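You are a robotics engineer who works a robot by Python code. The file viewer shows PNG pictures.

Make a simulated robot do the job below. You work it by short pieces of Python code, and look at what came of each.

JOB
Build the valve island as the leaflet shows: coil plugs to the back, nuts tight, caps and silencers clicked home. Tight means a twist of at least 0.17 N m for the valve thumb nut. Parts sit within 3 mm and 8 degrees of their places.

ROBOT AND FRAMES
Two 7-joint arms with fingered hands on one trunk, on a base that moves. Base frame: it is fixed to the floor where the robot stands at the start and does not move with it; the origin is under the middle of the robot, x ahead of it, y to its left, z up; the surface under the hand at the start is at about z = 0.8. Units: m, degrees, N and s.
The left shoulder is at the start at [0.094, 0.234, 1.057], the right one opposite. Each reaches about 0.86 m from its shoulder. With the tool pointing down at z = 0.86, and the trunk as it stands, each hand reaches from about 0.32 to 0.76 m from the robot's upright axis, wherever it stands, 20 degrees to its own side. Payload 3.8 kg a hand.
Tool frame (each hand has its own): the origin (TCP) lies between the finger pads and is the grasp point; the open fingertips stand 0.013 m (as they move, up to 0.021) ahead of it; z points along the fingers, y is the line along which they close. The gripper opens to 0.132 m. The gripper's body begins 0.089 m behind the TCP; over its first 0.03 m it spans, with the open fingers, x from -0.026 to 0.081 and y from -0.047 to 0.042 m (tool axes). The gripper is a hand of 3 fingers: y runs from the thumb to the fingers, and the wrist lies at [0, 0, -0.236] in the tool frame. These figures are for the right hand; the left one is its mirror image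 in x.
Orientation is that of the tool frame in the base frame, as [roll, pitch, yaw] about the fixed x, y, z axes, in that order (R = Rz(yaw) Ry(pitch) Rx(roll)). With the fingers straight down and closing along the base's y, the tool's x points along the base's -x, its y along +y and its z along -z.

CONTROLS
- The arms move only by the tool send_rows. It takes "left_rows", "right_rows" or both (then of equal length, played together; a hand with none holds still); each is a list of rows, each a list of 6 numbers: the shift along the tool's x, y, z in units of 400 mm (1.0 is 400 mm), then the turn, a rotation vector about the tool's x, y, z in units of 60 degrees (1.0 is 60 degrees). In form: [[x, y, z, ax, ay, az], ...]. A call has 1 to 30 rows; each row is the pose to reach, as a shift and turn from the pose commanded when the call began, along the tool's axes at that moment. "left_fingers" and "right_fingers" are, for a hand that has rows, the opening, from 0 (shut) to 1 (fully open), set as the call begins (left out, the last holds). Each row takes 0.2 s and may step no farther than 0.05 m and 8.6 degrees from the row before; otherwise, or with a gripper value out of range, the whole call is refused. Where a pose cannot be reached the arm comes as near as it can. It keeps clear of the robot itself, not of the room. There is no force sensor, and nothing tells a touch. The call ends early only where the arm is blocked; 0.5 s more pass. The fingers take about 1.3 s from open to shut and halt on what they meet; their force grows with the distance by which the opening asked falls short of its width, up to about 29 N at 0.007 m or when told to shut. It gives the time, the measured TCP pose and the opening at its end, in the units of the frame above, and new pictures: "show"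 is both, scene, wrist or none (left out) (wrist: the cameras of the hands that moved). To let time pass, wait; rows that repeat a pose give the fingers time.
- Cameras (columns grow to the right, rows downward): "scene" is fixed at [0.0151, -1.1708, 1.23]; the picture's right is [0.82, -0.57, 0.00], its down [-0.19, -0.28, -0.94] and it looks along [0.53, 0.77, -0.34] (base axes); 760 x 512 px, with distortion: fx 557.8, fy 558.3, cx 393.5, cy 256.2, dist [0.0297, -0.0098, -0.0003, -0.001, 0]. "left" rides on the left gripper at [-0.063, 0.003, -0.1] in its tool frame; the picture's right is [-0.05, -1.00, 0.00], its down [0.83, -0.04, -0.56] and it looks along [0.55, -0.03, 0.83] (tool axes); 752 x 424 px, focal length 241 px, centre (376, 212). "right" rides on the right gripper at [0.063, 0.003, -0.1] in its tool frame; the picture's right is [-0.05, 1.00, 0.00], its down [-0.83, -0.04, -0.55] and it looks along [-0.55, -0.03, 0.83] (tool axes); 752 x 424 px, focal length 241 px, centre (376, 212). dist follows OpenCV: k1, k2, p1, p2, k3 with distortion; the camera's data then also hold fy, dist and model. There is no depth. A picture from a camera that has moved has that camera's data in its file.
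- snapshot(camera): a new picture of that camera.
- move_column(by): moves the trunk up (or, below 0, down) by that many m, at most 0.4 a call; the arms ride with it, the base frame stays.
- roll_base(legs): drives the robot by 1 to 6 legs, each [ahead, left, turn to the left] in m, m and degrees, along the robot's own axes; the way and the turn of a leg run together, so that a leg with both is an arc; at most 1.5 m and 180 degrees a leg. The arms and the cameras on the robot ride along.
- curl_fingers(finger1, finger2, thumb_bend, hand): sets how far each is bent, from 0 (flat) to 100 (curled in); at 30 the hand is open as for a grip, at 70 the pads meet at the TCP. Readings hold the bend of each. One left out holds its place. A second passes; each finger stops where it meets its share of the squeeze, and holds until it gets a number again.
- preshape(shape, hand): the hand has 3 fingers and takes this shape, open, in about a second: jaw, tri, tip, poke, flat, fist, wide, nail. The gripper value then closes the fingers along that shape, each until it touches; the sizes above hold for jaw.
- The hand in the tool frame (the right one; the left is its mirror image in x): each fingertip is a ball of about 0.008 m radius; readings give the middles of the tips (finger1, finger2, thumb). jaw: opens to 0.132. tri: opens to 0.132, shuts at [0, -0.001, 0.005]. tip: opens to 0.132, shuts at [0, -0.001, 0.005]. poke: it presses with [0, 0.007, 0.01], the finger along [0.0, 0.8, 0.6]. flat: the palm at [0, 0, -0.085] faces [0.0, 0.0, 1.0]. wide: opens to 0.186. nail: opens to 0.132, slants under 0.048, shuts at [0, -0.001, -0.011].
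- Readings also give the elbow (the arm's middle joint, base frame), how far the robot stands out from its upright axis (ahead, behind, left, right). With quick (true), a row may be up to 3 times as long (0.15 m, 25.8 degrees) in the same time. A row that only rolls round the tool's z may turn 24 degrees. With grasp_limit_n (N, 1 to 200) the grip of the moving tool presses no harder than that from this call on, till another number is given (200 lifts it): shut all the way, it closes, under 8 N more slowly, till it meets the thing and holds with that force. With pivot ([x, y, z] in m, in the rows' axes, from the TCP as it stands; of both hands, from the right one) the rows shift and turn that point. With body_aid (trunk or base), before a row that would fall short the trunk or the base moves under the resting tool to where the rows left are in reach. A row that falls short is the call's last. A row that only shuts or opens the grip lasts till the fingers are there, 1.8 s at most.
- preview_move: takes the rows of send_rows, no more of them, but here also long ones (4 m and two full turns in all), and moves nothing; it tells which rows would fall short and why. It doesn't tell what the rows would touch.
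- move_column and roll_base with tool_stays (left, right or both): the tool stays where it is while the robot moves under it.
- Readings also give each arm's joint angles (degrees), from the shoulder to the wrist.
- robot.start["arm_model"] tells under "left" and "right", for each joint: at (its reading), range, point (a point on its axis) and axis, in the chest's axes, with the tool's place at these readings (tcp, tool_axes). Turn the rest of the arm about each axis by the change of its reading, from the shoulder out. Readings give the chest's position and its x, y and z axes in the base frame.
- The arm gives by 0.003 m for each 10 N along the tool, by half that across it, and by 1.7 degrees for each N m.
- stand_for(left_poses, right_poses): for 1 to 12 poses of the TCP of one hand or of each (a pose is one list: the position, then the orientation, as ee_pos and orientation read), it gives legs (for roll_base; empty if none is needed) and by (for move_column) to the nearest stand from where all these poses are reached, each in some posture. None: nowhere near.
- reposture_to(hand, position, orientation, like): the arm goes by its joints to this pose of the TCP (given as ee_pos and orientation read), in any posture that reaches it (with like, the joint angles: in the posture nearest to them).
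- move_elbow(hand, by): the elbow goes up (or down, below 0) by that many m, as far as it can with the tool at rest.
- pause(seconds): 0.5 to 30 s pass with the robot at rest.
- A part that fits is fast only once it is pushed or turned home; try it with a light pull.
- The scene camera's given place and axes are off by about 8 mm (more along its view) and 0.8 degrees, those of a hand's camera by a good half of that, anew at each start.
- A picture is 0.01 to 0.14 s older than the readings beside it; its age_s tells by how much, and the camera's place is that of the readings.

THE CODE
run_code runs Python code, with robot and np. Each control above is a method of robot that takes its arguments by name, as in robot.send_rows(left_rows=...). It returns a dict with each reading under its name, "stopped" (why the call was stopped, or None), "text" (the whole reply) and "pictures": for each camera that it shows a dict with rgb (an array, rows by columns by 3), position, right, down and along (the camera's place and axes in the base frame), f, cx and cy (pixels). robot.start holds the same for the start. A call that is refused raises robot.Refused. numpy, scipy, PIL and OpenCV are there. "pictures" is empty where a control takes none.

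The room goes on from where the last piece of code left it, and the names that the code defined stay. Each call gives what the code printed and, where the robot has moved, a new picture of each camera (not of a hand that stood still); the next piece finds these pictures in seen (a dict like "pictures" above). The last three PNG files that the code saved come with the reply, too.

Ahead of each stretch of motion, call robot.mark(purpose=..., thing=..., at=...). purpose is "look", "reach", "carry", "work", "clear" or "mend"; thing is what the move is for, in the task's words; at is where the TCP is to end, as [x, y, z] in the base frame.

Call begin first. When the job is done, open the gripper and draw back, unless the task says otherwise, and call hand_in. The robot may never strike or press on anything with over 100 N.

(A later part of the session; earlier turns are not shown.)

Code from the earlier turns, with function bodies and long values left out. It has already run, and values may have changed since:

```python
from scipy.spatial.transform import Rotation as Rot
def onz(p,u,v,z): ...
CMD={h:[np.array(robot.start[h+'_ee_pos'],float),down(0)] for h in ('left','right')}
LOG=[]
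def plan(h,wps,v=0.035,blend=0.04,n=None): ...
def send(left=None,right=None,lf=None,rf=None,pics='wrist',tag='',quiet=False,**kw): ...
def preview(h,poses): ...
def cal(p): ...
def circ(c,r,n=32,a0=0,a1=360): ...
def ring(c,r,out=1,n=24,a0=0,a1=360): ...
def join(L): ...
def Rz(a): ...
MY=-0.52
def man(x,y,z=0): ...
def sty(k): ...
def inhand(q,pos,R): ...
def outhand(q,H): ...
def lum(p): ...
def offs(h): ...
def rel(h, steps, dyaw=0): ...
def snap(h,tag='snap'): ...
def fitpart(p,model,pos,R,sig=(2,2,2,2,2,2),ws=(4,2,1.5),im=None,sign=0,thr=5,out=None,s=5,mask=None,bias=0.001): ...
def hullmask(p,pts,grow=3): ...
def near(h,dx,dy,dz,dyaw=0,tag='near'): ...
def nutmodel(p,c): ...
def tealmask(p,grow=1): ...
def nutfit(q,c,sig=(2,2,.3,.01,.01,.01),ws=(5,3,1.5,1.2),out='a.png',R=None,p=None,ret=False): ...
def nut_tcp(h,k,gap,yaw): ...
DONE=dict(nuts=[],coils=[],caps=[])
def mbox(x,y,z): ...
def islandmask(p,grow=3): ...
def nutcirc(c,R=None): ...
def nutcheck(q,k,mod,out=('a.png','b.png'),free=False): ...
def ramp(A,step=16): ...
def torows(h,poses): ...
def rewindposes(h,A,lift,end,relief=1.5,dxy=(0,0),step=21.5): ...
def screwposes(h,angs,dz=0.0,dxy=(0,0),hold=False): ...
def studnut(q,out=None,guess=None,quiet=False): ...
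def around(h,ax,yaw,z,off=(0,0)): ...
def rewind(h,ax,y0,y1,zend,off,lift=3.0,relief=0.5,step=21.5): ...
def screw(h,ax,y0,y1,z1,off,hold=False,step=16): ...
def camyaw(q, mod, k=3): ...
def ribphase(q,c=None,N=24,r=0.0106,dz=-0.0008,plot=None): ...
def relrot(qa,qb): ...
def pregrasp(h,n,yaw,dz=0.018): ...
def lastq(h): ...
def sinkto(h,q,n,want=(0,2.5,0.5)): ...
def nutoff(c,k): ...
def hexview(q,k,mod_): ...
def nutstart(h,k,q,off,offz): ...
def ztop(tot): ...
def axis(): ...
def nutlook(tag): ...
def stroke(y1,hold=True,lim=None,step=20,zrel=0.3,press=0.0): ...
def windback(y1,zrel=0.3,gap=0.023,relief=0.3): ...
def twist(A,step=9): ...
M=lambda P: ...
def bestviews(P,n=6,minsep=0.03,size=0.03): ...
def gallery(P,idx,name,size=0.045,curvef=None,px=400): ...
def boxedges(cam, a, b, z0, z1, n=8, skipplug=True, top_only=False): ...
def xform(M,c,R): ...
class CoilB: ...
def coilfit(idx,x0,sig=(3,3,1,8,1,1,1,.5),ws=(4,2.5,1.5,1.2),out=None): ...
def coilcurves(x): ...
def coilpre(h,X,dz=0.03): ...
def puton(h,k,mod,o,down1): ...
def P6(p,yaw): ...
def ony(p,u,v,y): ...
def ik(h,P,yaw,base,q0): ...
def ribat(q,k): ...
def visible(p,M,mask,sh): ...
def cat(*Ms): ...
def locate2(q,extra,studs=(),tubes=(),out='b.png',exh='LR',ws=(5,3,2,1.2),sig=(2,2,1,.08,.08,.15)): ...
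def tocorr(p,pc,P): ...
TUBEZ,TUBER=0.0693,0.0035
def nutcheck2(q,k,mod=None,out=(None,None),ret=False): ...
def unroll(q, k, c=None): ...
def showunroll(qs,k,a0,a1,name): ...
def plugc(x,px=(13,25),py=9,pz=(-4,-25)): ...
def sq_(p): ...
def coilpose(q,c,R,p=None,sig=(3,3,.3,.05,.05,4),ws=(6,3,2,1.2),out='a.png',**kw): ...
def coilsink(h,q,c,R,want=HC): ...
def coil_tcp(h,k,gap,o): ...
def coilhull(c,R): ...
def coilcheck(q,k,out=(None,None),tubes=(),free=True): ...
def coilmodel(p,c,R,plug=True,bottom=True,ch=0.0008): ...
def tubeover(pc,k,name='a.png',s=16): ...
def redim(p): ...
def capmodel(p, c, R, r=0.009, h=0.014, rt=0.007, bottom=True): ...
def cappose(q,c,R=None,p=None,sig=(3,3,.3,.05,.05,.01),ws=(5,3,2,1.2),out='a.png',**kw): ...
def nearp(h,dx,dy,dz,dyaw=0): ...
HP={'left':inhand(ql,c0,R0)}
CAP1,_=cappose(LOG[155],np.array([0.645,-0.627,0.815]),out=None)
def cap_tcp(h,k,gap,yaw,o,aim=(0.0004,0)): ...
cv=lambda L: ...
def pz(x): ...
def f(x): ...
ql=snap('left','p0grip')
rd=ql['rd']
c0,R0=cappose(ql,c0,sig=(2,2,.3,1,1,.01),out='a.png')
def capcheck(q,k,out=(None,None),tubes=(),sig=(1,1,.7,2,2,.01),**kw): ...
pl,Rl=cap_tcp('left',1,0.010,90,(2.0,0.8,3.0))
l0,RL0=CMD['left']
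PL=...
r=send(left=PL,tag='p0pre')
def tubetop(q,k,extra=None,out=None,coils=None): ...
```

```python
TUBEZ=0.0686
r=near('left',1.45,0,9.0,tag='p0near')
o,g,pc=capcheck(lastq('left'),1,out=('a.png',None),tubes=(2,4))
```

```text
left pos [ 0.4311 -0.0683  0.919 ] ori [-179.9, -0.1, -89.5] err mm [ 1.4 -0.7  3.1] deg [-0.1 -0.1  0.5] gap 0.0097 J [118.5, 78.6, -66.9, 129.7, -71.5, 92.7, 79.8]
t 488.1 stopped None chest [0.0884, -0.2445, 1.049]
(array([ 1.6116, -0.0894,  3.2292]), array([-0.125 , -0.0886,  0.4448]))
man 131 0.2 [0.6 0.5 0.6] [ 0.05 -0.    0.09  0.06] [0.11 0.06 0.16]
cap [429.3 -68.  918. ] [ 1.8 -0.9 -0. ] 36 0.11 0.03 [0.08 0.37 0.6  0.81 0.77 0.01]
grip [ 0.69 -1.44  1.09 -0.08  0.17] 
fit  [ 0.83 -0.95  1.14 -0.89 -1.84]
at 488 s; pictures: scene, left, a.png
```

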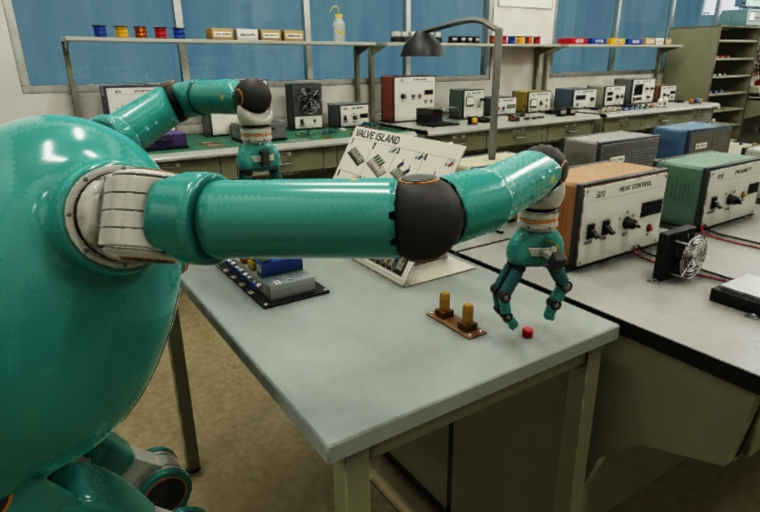

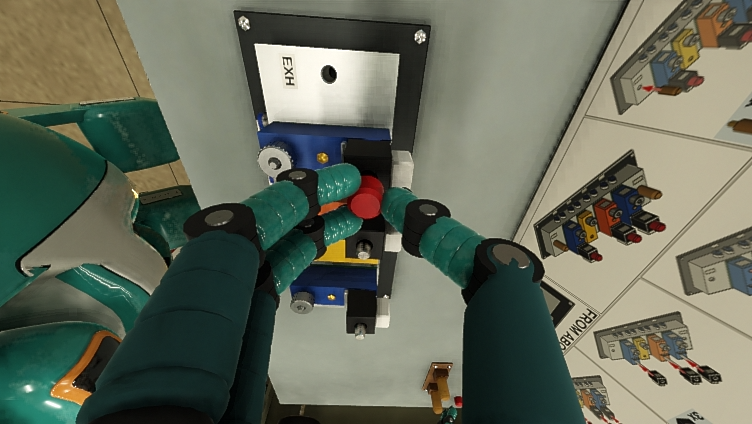

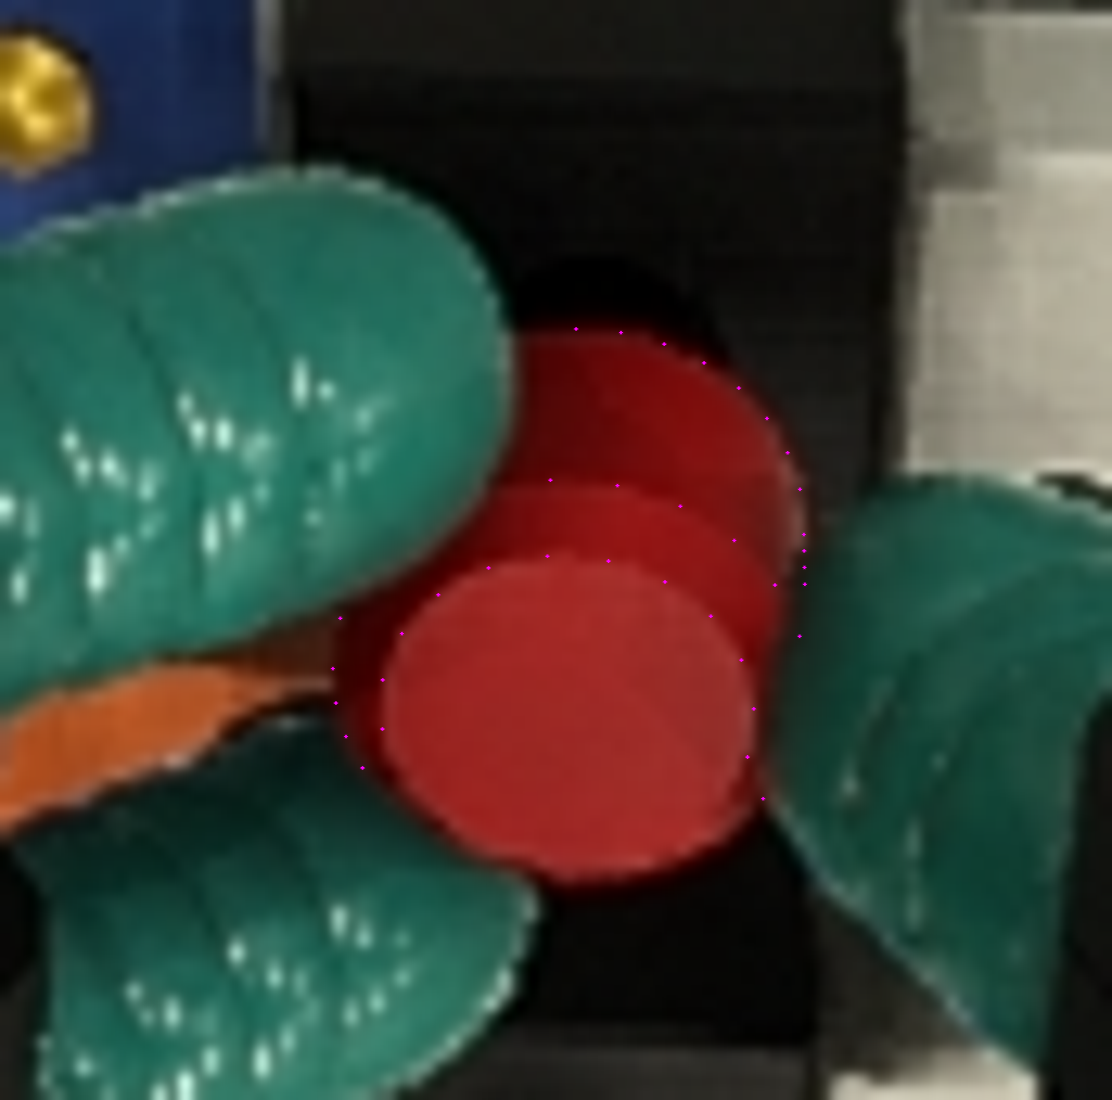

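```python
r=send(left=rel('left',[(-0.3,0.75,0),(-0.3,0.75,-1.0),(-0.3,0.75,-2.8),(-0.3,0.75,-5)]),tag='p0in'); print(offs('left'),r['left_fingertips'])
o,g,pc=capcheck(lastq('left'),1,out=('a.png',None),tubes=(2,4))
```

```text
left pos [ 0.4322 -0.0647  0.9141] ori [-179.9, -0.2, -89.5] err mm [2.8 2.1 3.2] deg [-0.2 -0.1  0.5] gap 0.0101 J [117.9, 78.9, -67.1, 130.0, -72.2, 92.2, 79.5]
t 489.2 stopped None chest [0.0884, -0.2445, 1.049]
(array([2.8014, 1.7196, 3.656 ]), array([-0.2067, -0.1517,  0.4116])) [[-0.0121, 0.0116, 0.0044], [0.0118, 0.0098, 0.0038], [0.0008, -0.0143, 0.0044]]
man 129 0.24 [0.7 1.4 0.1] [ 0.26 -0.01  0.    0.12] [0.11 0.07 0.16]
cap [429.9 -66.  913.6] [-0.1  0.8  0.1] 34 0.08 0.05 [0.08 0.37 0.61 0.73 0.76 0.01]
grip [ 1.03  0.41 -3.29 -0.08  0.4 ] 
fit  [ 0.96  0.63 -3.26  0.84  0.12]
at 489 s; pictures: scene, left, a.png
```

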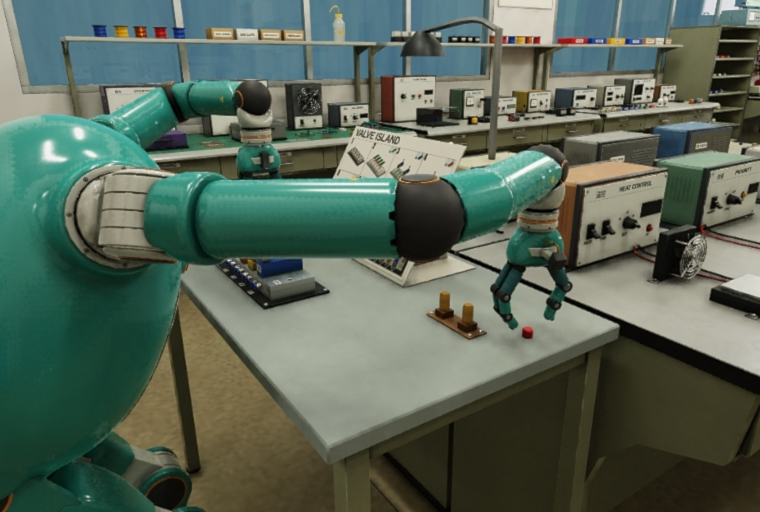

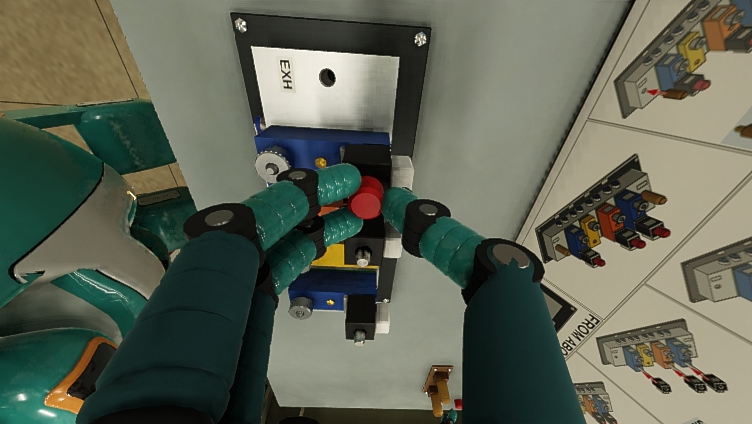

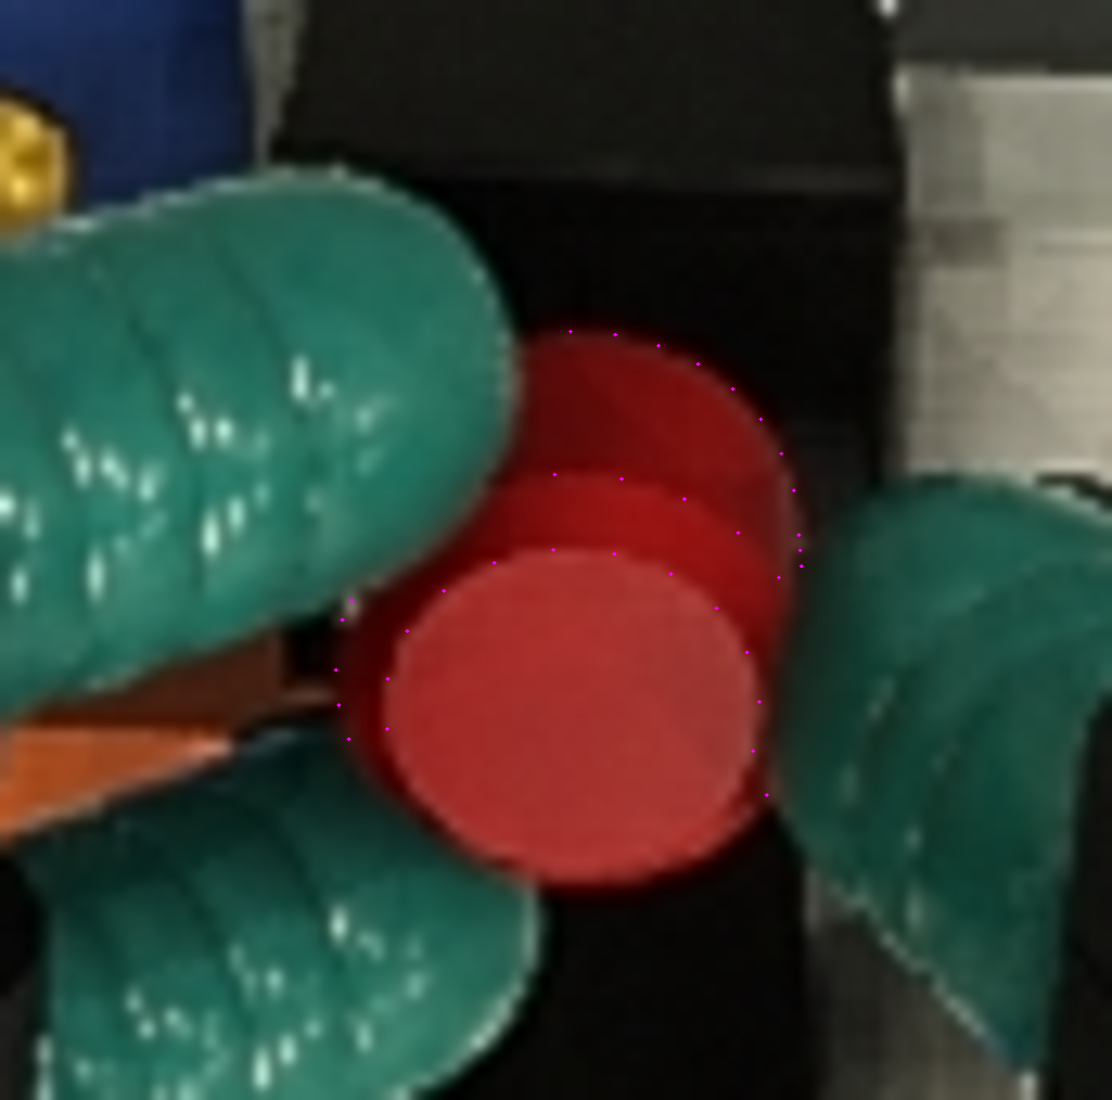

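```python
robot.mark(purpose='work',thing='press the red cap home on station 1',at=[0.432,-0.066,0.907])
r=send(left=rel('left',[(-0.3,-0.4,-1.5),(-0.35,-0.45,-3.5),(-0.35,-0.45,-5.5),(-0.35,-0.45,-7.0)]),lf=0.0,grasp_limit_n=12,tag='p0push'); print(offs('left'),r['left_fingertips'])
o,g,pc=capcheck(lastq('left'),1,out=('a.png',None),tubes=(2,4),sig=(1,1,1.5,2,2,.01))
```

```text
left pos [ 0.431  -0.0661  0.9081] ori [-179.9, -0.3, -89.7] err mm [1.9 1.2 4.2] deg [-0.3 -0.1  0.3] gap 0.009 J [117.0, 78.8, -67.4, 130.3, -73.2, 91.6, 79.6]
t 490.3 stopped None chest [0.088, -0.2448, 1.0491]
(array([2.607 , 1.4007, 4.353 ]), array([-0.2548, -0.1457,  0.3337])) [[-0.0123, 0.0108, 0.006], [0.0118, 0.0098, 0.0038], [-0.0003, -0.0139, 0.0038]]
man 135 0.17 [0.7 1.  0.9] [ 0.03 -0.01  0.04  0.04] [0.09 0.06 0.12]
cap [429.3 -67.1 907. ] [ 0.6  1.  -0. ] 34 0.15 -0.01 [0.09 0.56 0.94 0.82 0.82 0.01]
grip [ 1.1  -0.48 -9.91 -0.13  0.23] 
fit  [ 0.32 -0.31 -9.93  1.01 -0.61]
at 490 s; pictures: scene, left, a.png
```

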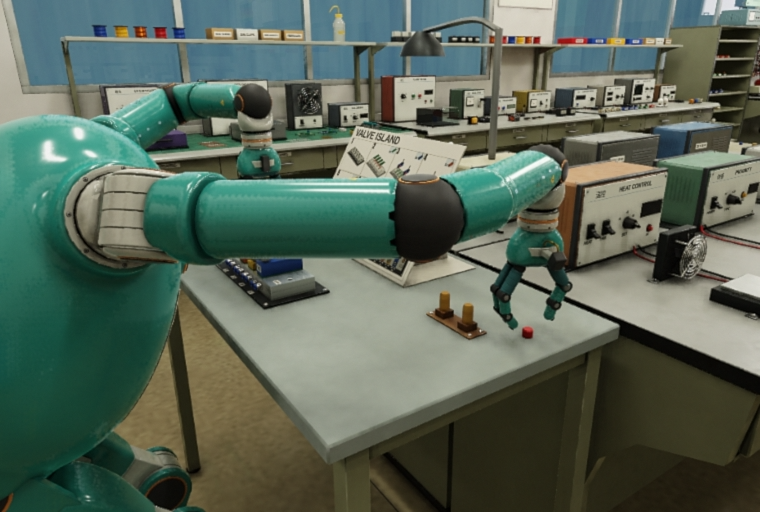

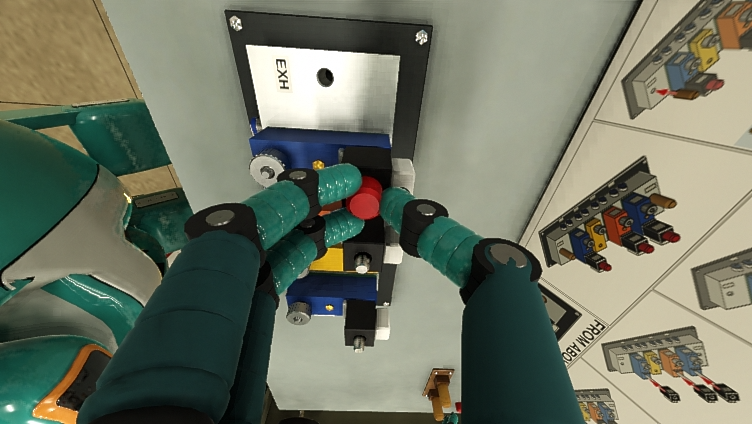

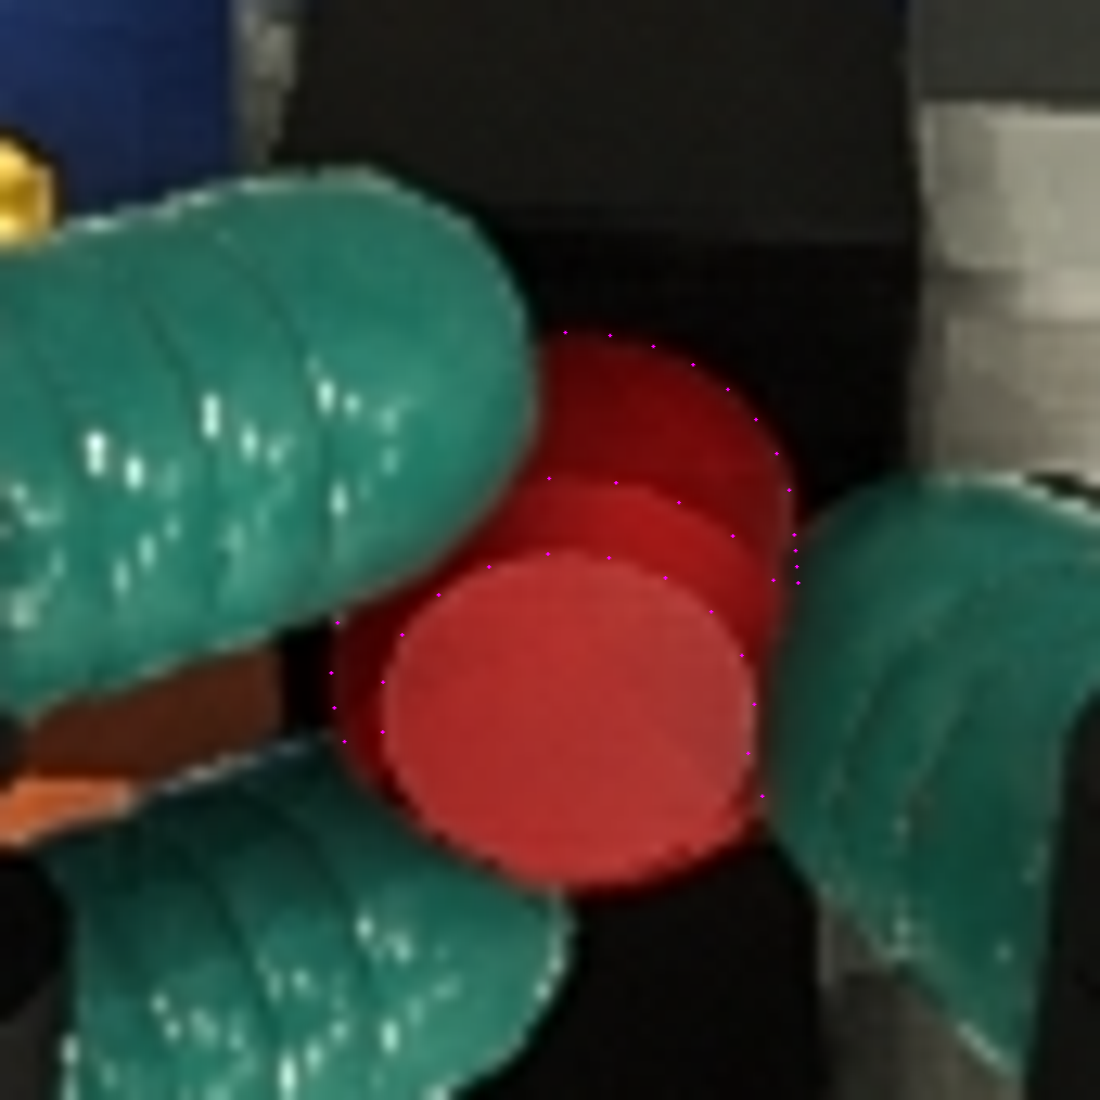

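```python
r=send(left=rel('left',[(0,0,-1.5),(0,0,-3.0),(0,0,-4.5),(0,0,-4.5)]),tag='p0press'); print(offs('left'),r['left_fingertips'])
o,g,pc=capcheck(lastq('left'),1,out=('a.png',None),tubes=(2,4),sig=(1,1,1.5,2,2,.01))
```

```text
left pos [ 0.4312 -0.0674  0.9072] ori [-179.9, -0.2, -89.7] err mm [ 2.1 -0.1  7.8] deg [-0.2 -0.1  0.3] gap 0.0097 J [116.9, 78.6, -67.5, 130.4, -73.5, 91.6, 79.8]
t 491.1 stopped None chest [0.0868, -0.2454, 1.0482]
(array([2.1109, 0.2655, 7.2907]), array([-0.1308, -0.1876,  0.3189])) [[-0.0118, 0.0111, 0.004], [0.0114, 0.0097, 0.004], [-0.0003, -0.0139, 0.0038]]
man 133 0.23 [ 0.4 -0.2  0.4] [ 0.01 -0.02  0.11  0.11] [0.1  0.06 0.14]
cap [429.1 -67.3 906. ] [ 1.1  0.9 -0.1] 36 0.15 -0.0 [0.09 0.58 0.96 0.85 0.83 0.01]
grip [  0.95  -0.46 -11.25  -0.15   0.12] 
fit  [  0.18  -0.4  -10.94   0.94  -1.13]
at 491 s; pictures: scene, a.png
```

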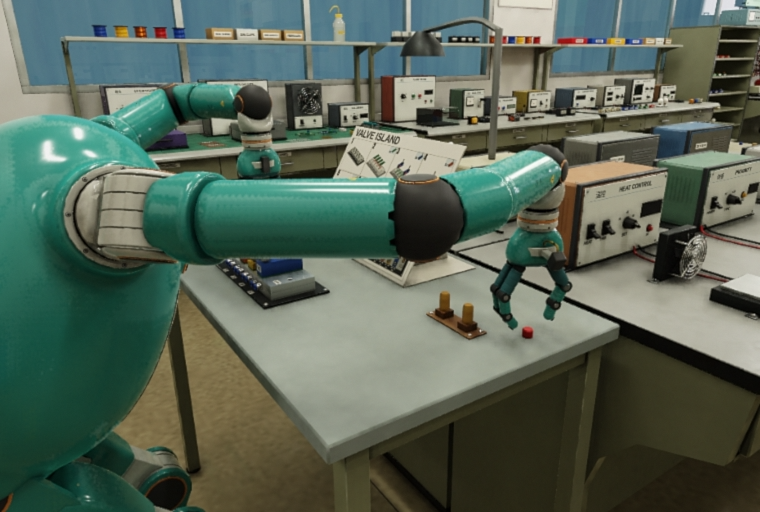

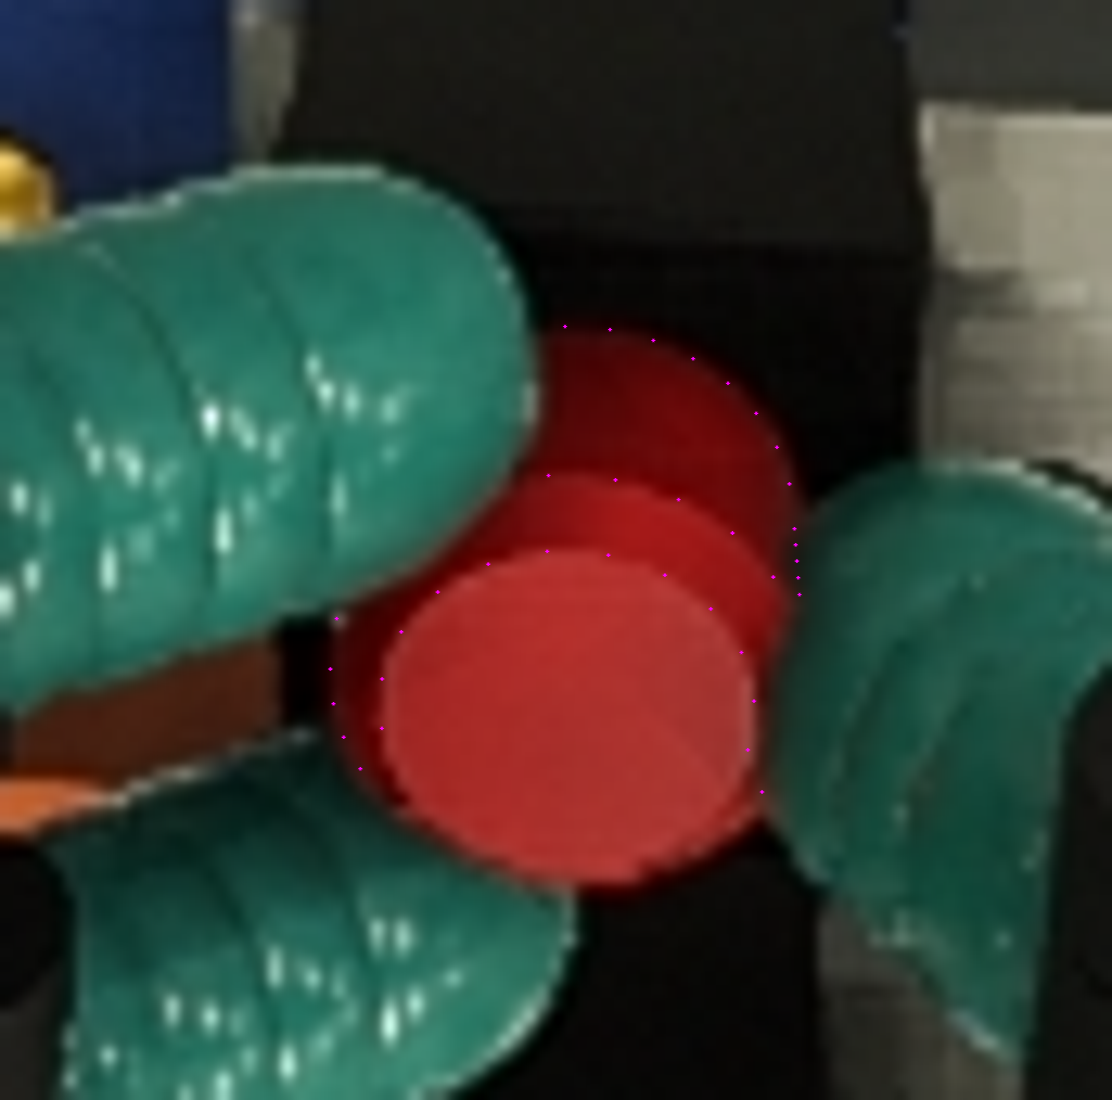

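```python
def capz(q,k,out=None):
    # height of the cap's bottom above the tube top, with the cap taken as centred on its tube
    p=cal(q); c=man(.0284,sty(k),TUBEZ+0.004); hull=np.vstack([c+circ((0,0,z),.0095,16)[0] for z in (0.004,-.014)])
    p,pc,mp=locate2(q,hullmask(p,hull),out=None)
    c,R=cappose(q,c,Rz(0),p=pc,sig=(.5,.03,5,.05,.05,.01),ws=(6,3,2,1.2),out=out)
    z=(c[2]-0.014-man(0,0,TUBEZ)[2])*1000; print('cap bottom vs tube top',round(z,2)); return z
for t in ('p0in','p0push','p0press'): capz([x for x in LOG if x['tag']==t][-1],1)
robot.mark(purpose='work',thing='light pull on the red cap of station 1',at=[0.431,-0.067,0.910])
r=send(left=rel('left',[(0,0,3.0),(0,0,5.0),(0,0,6.3),(0,0,7.0)]),lf=0.0,grasp_limit_n=4,tag='p0pull'); print(offs('left'),r['left_fingertips'])
o,g,pc=capcheck(lastq('left'),1,out=(None,None),tubes=(2,4),sig=(1,1,1.5,2,2,.01)); capz(lastq('left'),1,'a.png')
```

```text
man 124 0.18 [1.  1.4 0.8] [0.01 0.01 0.08 0.06] [0.11 0.06 0.16]
cap [429.7 -66.6 912.8] [-0.  0. -0.] 34 0.17 0.02 [0.08 0.03 0.19 0.05 0.05 0.01]
cap bottom vs tube top -4.15
man 129 0.18 [0.8 1.  0.7] [ 0.04 -0.01  0.08  0.09] [0.1  0.06 0.13]
cap [429.3 -66.6 908. ] [-0.  0. -0.] 31 0.14 -0.0 [0.07 0.03 0.2  0.05 0.05 0.01]
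cap bottom vs tube top -8.89
man 125 0.23 [ 0.4 -0.1  0.4] [ 0.01 -0.    0.12  0.1 ] [0.1  0.06 0.15]
cap [429.1 -66.6 907.2] [ 0. -0.  0.] 30 0.08 -0.02 [0.07 0.03 0.2  0.05 0.05 0.01]
cap bottom vs tube top -9.67
left pos [ 0.4321 -0.0673  0.9086] ori [-180.0, -0.3, -89.7] err mm [ 3.  -0.   2.2] deg [-0.3 -0.   0.3] gap 0.008 J [117.1, 78.7, -67.2, 130.4, -72.9, 91.8, 79.8]
t 492.3 stopped None chest [0.0879, -0.2453, 1.0493]
(array([2.3323, 0.2159, 2.6924]), array([-0.2432, -0.0266,  0.3013])) [[-0.0115, 0.0119, 0.005], [0.0116, 0.0106, 0.0053], [0.0002, -0.014, 0.0036]]
man 130 0.22 [ 0.4 -0.1  0.1] [ 0.2  -0.01 -0.    0.1 ] [0.1  0.06 0.17]
cap [429.2 -66.4 907.3] [ 0.6  0.2 -0. ] 39 0.1 -0.05 [0.08 0.64 1.06 0.78 0.73 0.01]
grip [ 0.75 -0.08 -8.77 -0.03  0.39] 
fit  [ 0.46  0.4  -9.63  0.25 -0.59]
man 123 0.18 [ 0.5 -0.1  0.7] [ 0.02 -0.    0.03  0.07] [0.1  0.06 0.15]
cap [429.1 -66.6 907. ] [ 0.  0. -0.] 40 0.12 -0.05 [0.06 0.03 0.18 0.05 0.05 0.01]
cap bottom vs tube top -9.94
at 492 s; pictures: scene, a.png
```

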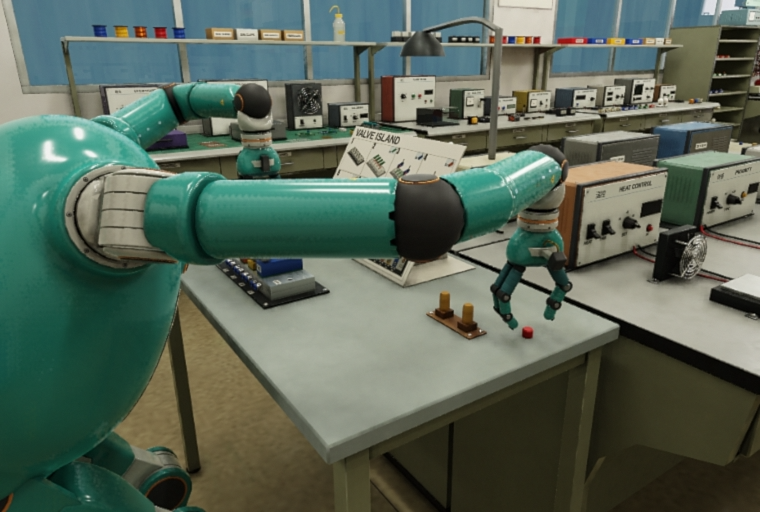

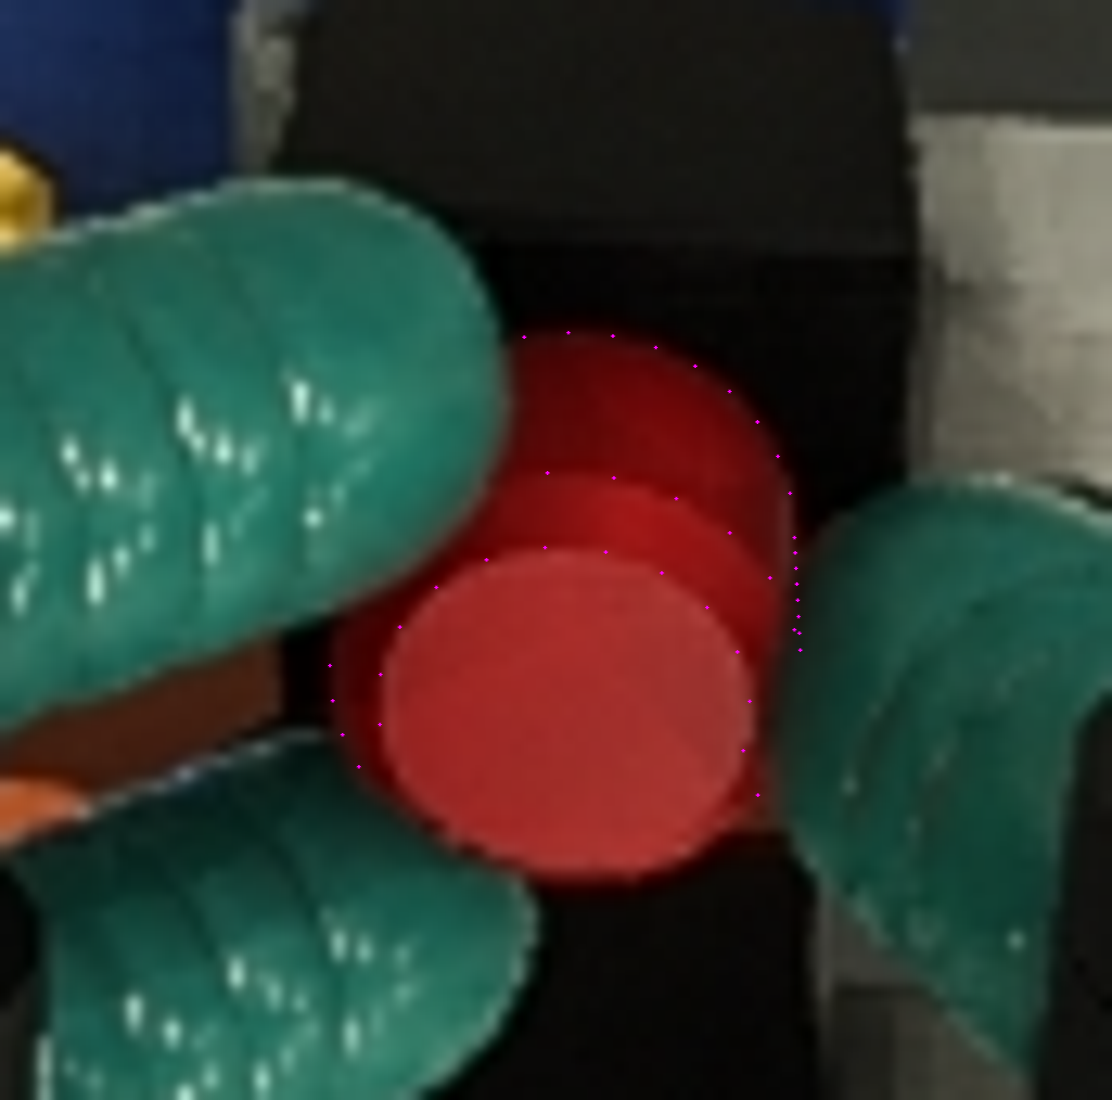

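```python
r=send(left=rel('left',[(0,0,1.1),(0,0,2.0)]),tag='p0pull2'); print(offs('left'),r['left_fingertips'])
o,g,pc=capcheck(lastq('left'),1,out=(None,None),tubes=(2,4),sig=(1,1,1.5,2,2,.01)); capz(lastq('left'),1,'a.png')
```

```text
left pos [ 0.4308 -0.0675  0.9105] ori [-179.9, -0.1, -89.6] err mm [ 1.7 -0.2  2.1] deg [-0.1 -0.1  0.4] gap 0.0076 J [117.2, 78.6, -67.1, 130.2, -72.8, 92.0, 79.8]
t 493.0 stopped None chest [0.0879, -0.2452, 1.0493]
(array([2.0083, 0.0918, 2.2184]), array([-0.1239, -0.0846,  0.3745])) [[-0.0119, 0.0121, 0.0058], [0.0116, 0.0106, 0.0053], [0.0002, -0.014, 0.0036]]
man 130 0.15 [ 0.2 -0.1  1. ] [ 0.01 -0.    0.05  0.02] [0.09 0.06 0.12]
cap [429.2 -66.2 908.1] [ 0.3  0.  -0. ] 34 0.09 0.0 [0.08 0.71 1.21 0.78 0.75 0.01]
grip [ 0.98 -0.34 -7.94 -0.05  0.15] 
fit  [ 0.48  0.51 -8.83  0.03 -0.33]
man 119 0.14 [ 0.3 -0.1  1.1] [-0.02  0.    0.06  0.01] [0.1  0.06 0.13]
cap [429.1 -66.6 907.3] [ 0. -0. -0.] 37 0.13 0.06 [0.07 0.03 0.19 0.05 0.05 0.01]
cap bottom vs tube top -9.61
at 493 s; pictures: scene, a.png
```

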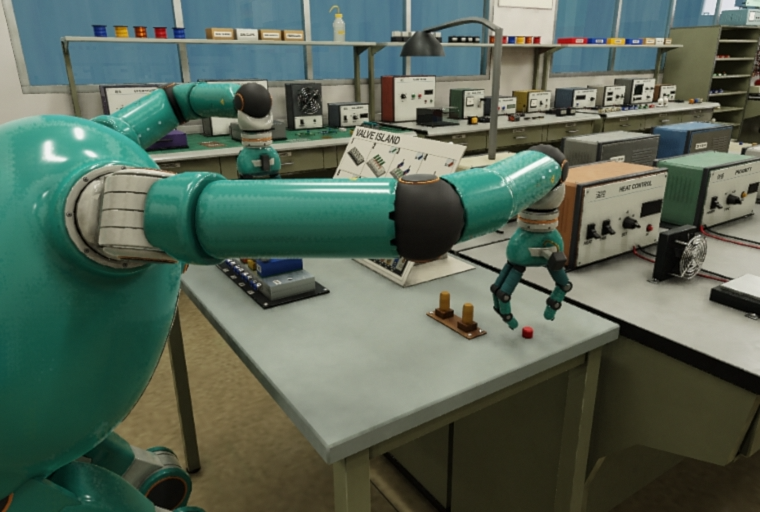

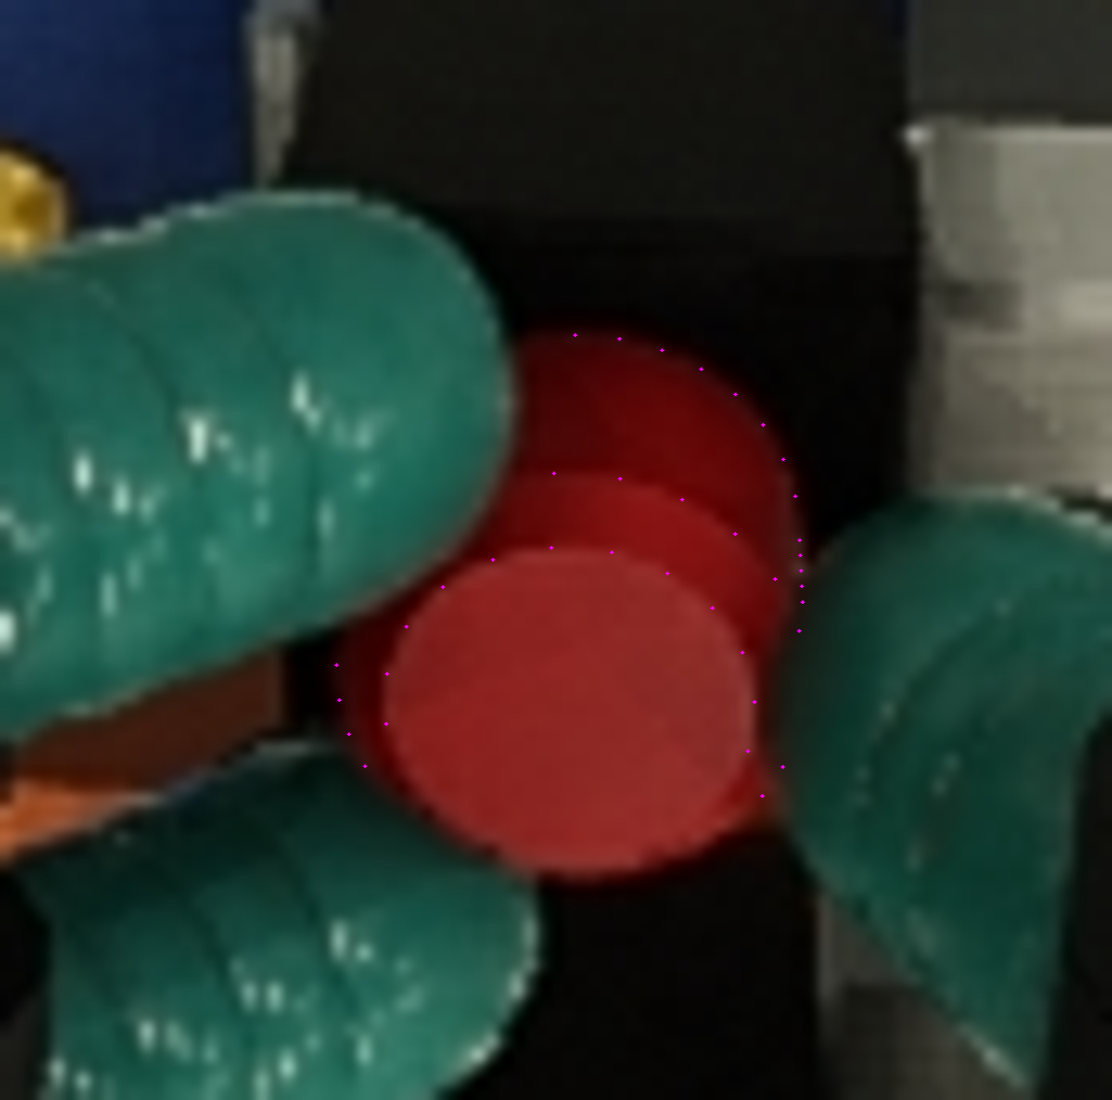

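```python
robot.mark(purpose='clear',thing='red cap on station 1',at=[0.431,-0.067,0.94])
r=send(left=[tuple(CMD['left'])],lf=0.036,pics=None,quiet=True); DONE['caps'].append(1)
qr=snap('right','p1pre'); c1,R1=cappose(qr,CAP1,out=None); print(inhand(qr,c1,R1)[0]*1000)
P=np.array([0.6894,0.1420,0.815]); qq=[x for x in LOG if x['cam']=='left' and x['tag']=='c1in'][-1]; CAP2,_=cappose(qq,P,out=None)
pl,Rl=pregrasp('left',CAP2,90,dz=0.020); l0,RL0=CMD['left']
PL=plan('left',[(l0+[0,0,0.04],RL0),(np.array([0.48,0.07,0.94]),Rl),(np.array([0.60,0.16,0.915]),Rl),(np.array([pl[0]-0.003,pl[1]+0.005,0.885]),Rl),(pl,Rl)],v=0.035,blend=0.03)
preview('left',PL); print(len(PL))
for a in PL: print(np.round(a[0],3))
```

```text
cap [ 645.3 -629.9  814.9] [ 0. -0.  0.] 60 0.09 -0.18 [0.08 0.18 0.31 0.05 0.05 0.01]
[ 2.3402  2.1517 21.5339]
cap [689.2 142.1 815. ] [-0.  0. -0.] 43 0.12 -0.05 [0.47 0.53 0.29 0.05 0.05 0.01]
every row is in reach
left fingertips at the last pose, as now bent (base frame): [[0.667, 0.155, 0.832], [0.668, 0.131, 0.831], [0.72, 0.143, 0.832]]
18
[ 0.429 -0.067  0.922]
[ 0.434 -0.055  0.944]
[ 0.445 -0.023  0.946]
[0.457 0.009 0.944]
[0.469 0.04  0.942]
[0.485 0.07  0.939]
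[0.51  0.093 0.934]
[0.537 0.113 0.928]
[0.564 0.133 0.923]
[0.592 0.151 0.916]
[0.624 0.156 0.907]
[0.656 0.152 0.896]
[0.681 0.147 0.88 ]
[0.689 0.145 0.861]
[0.69  0.143 0.847]
[0.691 0.143 0.839]
[0.691 0.142 0.836]
[0.691 0.142 0.834]
at 494 s; pictures: scene, left
```

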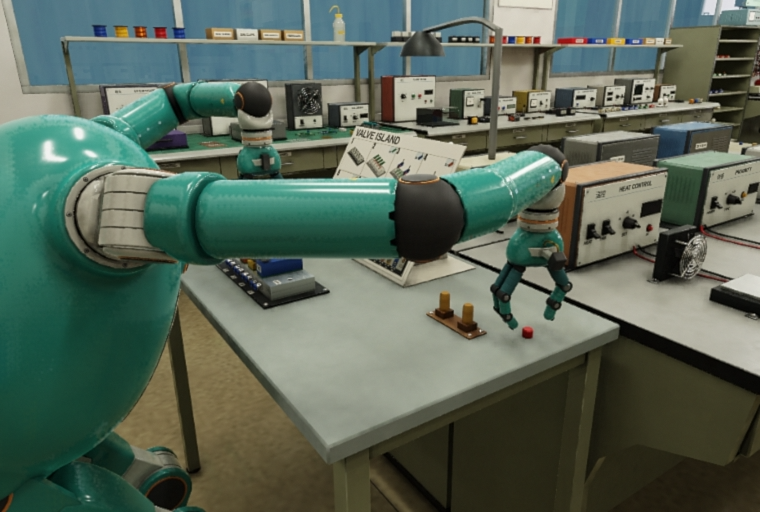

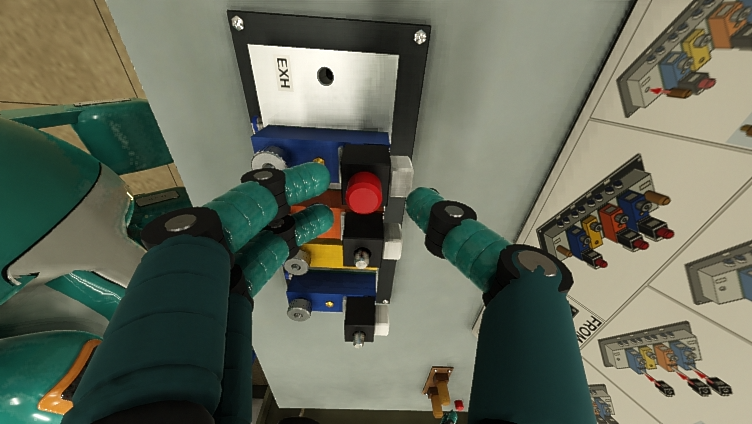

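```python
e=[onz(cal(qq),u,v,0.801) for u,v in ((433,363),(625,368))]; print(e)
assert max(x[1] for x in e)<0.085
robot.mark(purpose='reach',thing='the two other red caps',at=[float(x) for x in pl])
PRs=sinkto('right',qr,c1,(0,2.0,0.3))
r=send(left=PL,right=PRs,rf=0.036,tag='p2pre'); print(offs('left'),offs('right'))
qr=lastq('right'); c1,R1=cappose(qr,c1,out=None); print(inhand(qr,c1,R1)[0]*1000,r['right_fingertips'])
ql=lastq('left'); c2,R2=cappose(ql,CAP2,out=None); print(inhand(ql,c2,R2)[0]*1000)
```

```text
[array([0.6028, 0.0658, 0.801 ]), array([0.7968, 0.0639, 0.801 ])]
left pos [0.693  0.1433 0.835 ] ori [-179.9, -0.2, -89.6] err mm [1.9 1.3 1.3] deg [-0.2 -0.1  0.4] gap 0.0345 J [108.0, 65.8, -72.9, 53.9, -86.1, 90.2, 13.0]
right pos [ 0.6463 -0.63    0.8156] ori [-179.8, 0.2, -109.9] err mm [-0.9 -0.7  0.5] deg [ 0.12 -0.26  0.1 ] gap 0.0376 J [99.3, 75.1, -66.5, 73.6, 92.4, -88.5, -138.1]
t 498.2 stopped None chest [0.0874, -0.2446, 1.047]
(array([1.5627, 1.6103, 1.327 ]), array([-0.1809, -0.1226,  0.4075])) (array([-1.35  , -0.6626,  0.1762]), array([ 0.0517, -0.1962,  0.1143]))
cap [ 644.4 -629.3  814.9] [ 0. -0. -0.] 60 0.12 -0.19 [0.09 0.2  0.31 0.05 0.05 0.01]
[-0.0735  1.4631  0.7923] [[0.0127, 0.0268, 0.005], [-0.0115, 0.0255, 0.0052], [0.0006, -0.027, 0.0036]]
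cap [688.  143.7 815. ] [-0.  0.  0.] 57 0.14 -0.2 [0.06 0.19 0.31 0.05 0.05 0.01]
[-0.1373  4.2804 19.993 ]
at 498 s; pictures: scene, right, left
```

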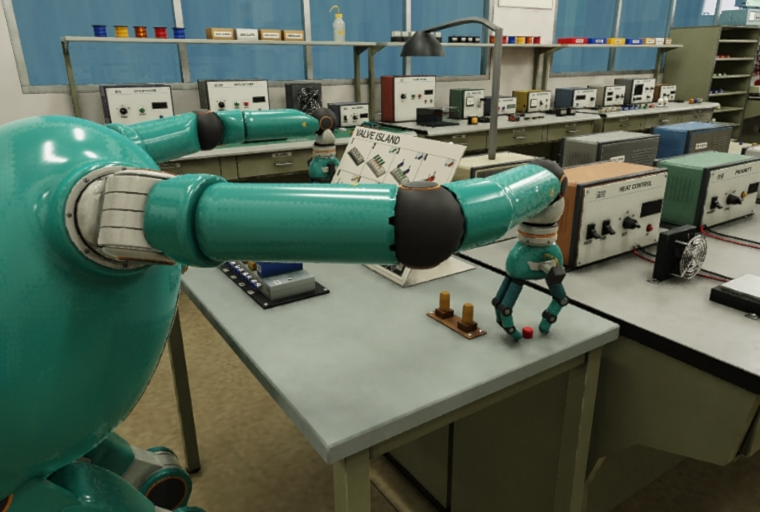

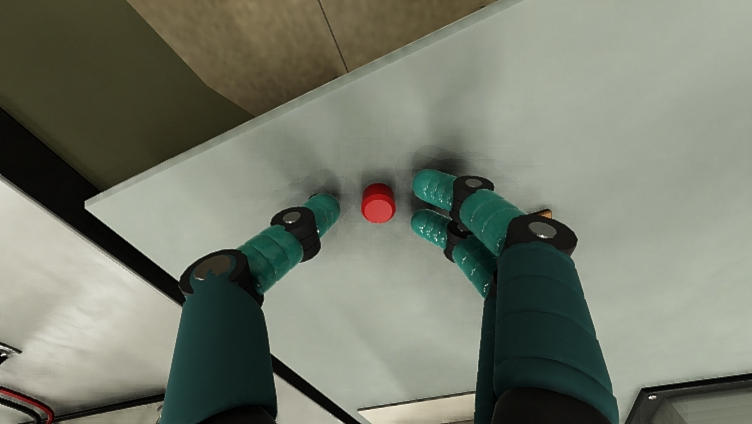

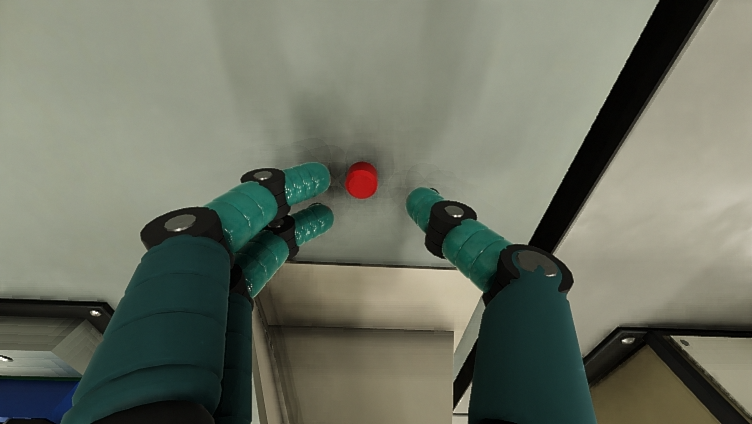

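```python
r=send(left=sinkto('left',ql,c2,(0,1.8,0.3)),right=rel('right',[(0,0,-0.5)]*4),rf=0.0,grasp_limit_n=6,tag='p1grip'); print(offs('left'),offs('right'))
qr=lastq('right'); c1,R1=cappose(qr,c1,sig=(2,2,.3,1,1,.01),out='a.png'); print(inhand(qr,c1,R1)[0]*1000,r['right_fingertips'])
ql=lastq('left'); c2,R2=cappose(ql,c2,out=None); print(inhand(ql,c2,R2)[0]*1000)
```

```text
left pos [0.69   0.1417 0.8173] ori [-179.9, -0.2, -89.7] err mm [ 1.3 -0.5  3.3] deg [-0.2 -0.1  0.3] gap 0.0345 J [105.9, 66.1, -72.9, 55.5, -86.2, 88.1, 13.7]
right pos [ 0.6467 -0.6297  0.8158] ori [-179.8, 0.2, -109.9] err mm [-0.5 -0.4  1.2] deg [ 0.12 -0.26  0.1 ] gap 0.0098 J [99.3, 74.9, -66.5, 73.5, 92.3, -88.4, -138.1]
t 499.5 stopped None chest [0.0873, -0.2447, 1.047]
(array([1.0628, 0.528 , 2.7096]), array([-0.189 , -0.1444,  0.3227])) (array([-0.7352,  0.0063,  0.4745]), array([ 0.0556, -0.237 ,  0.1558]))
cap [ 645.3 -628.8  814.9] [-0.2 -0.6  0. ] 44 0.12 0.05 [0.11 0.2  0.3  0.58 0.78 0.01]
[0.0689 1.6118 0.2352] [[0.0113, 0.0123, 0.0059], [-0.0119, 0.0127, 0.0053], [0.0007, -0.015, 0.0036]]
cap [688.3 142.6 814.9] [-0. -0. -0.] 58 0.13 -0.12 [0.05 0.2  0.3  0.05 0.05 0.01]
[0.0434 1.279  1.5738]
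at 499 s; pictures: scene, right, left, a.png
```

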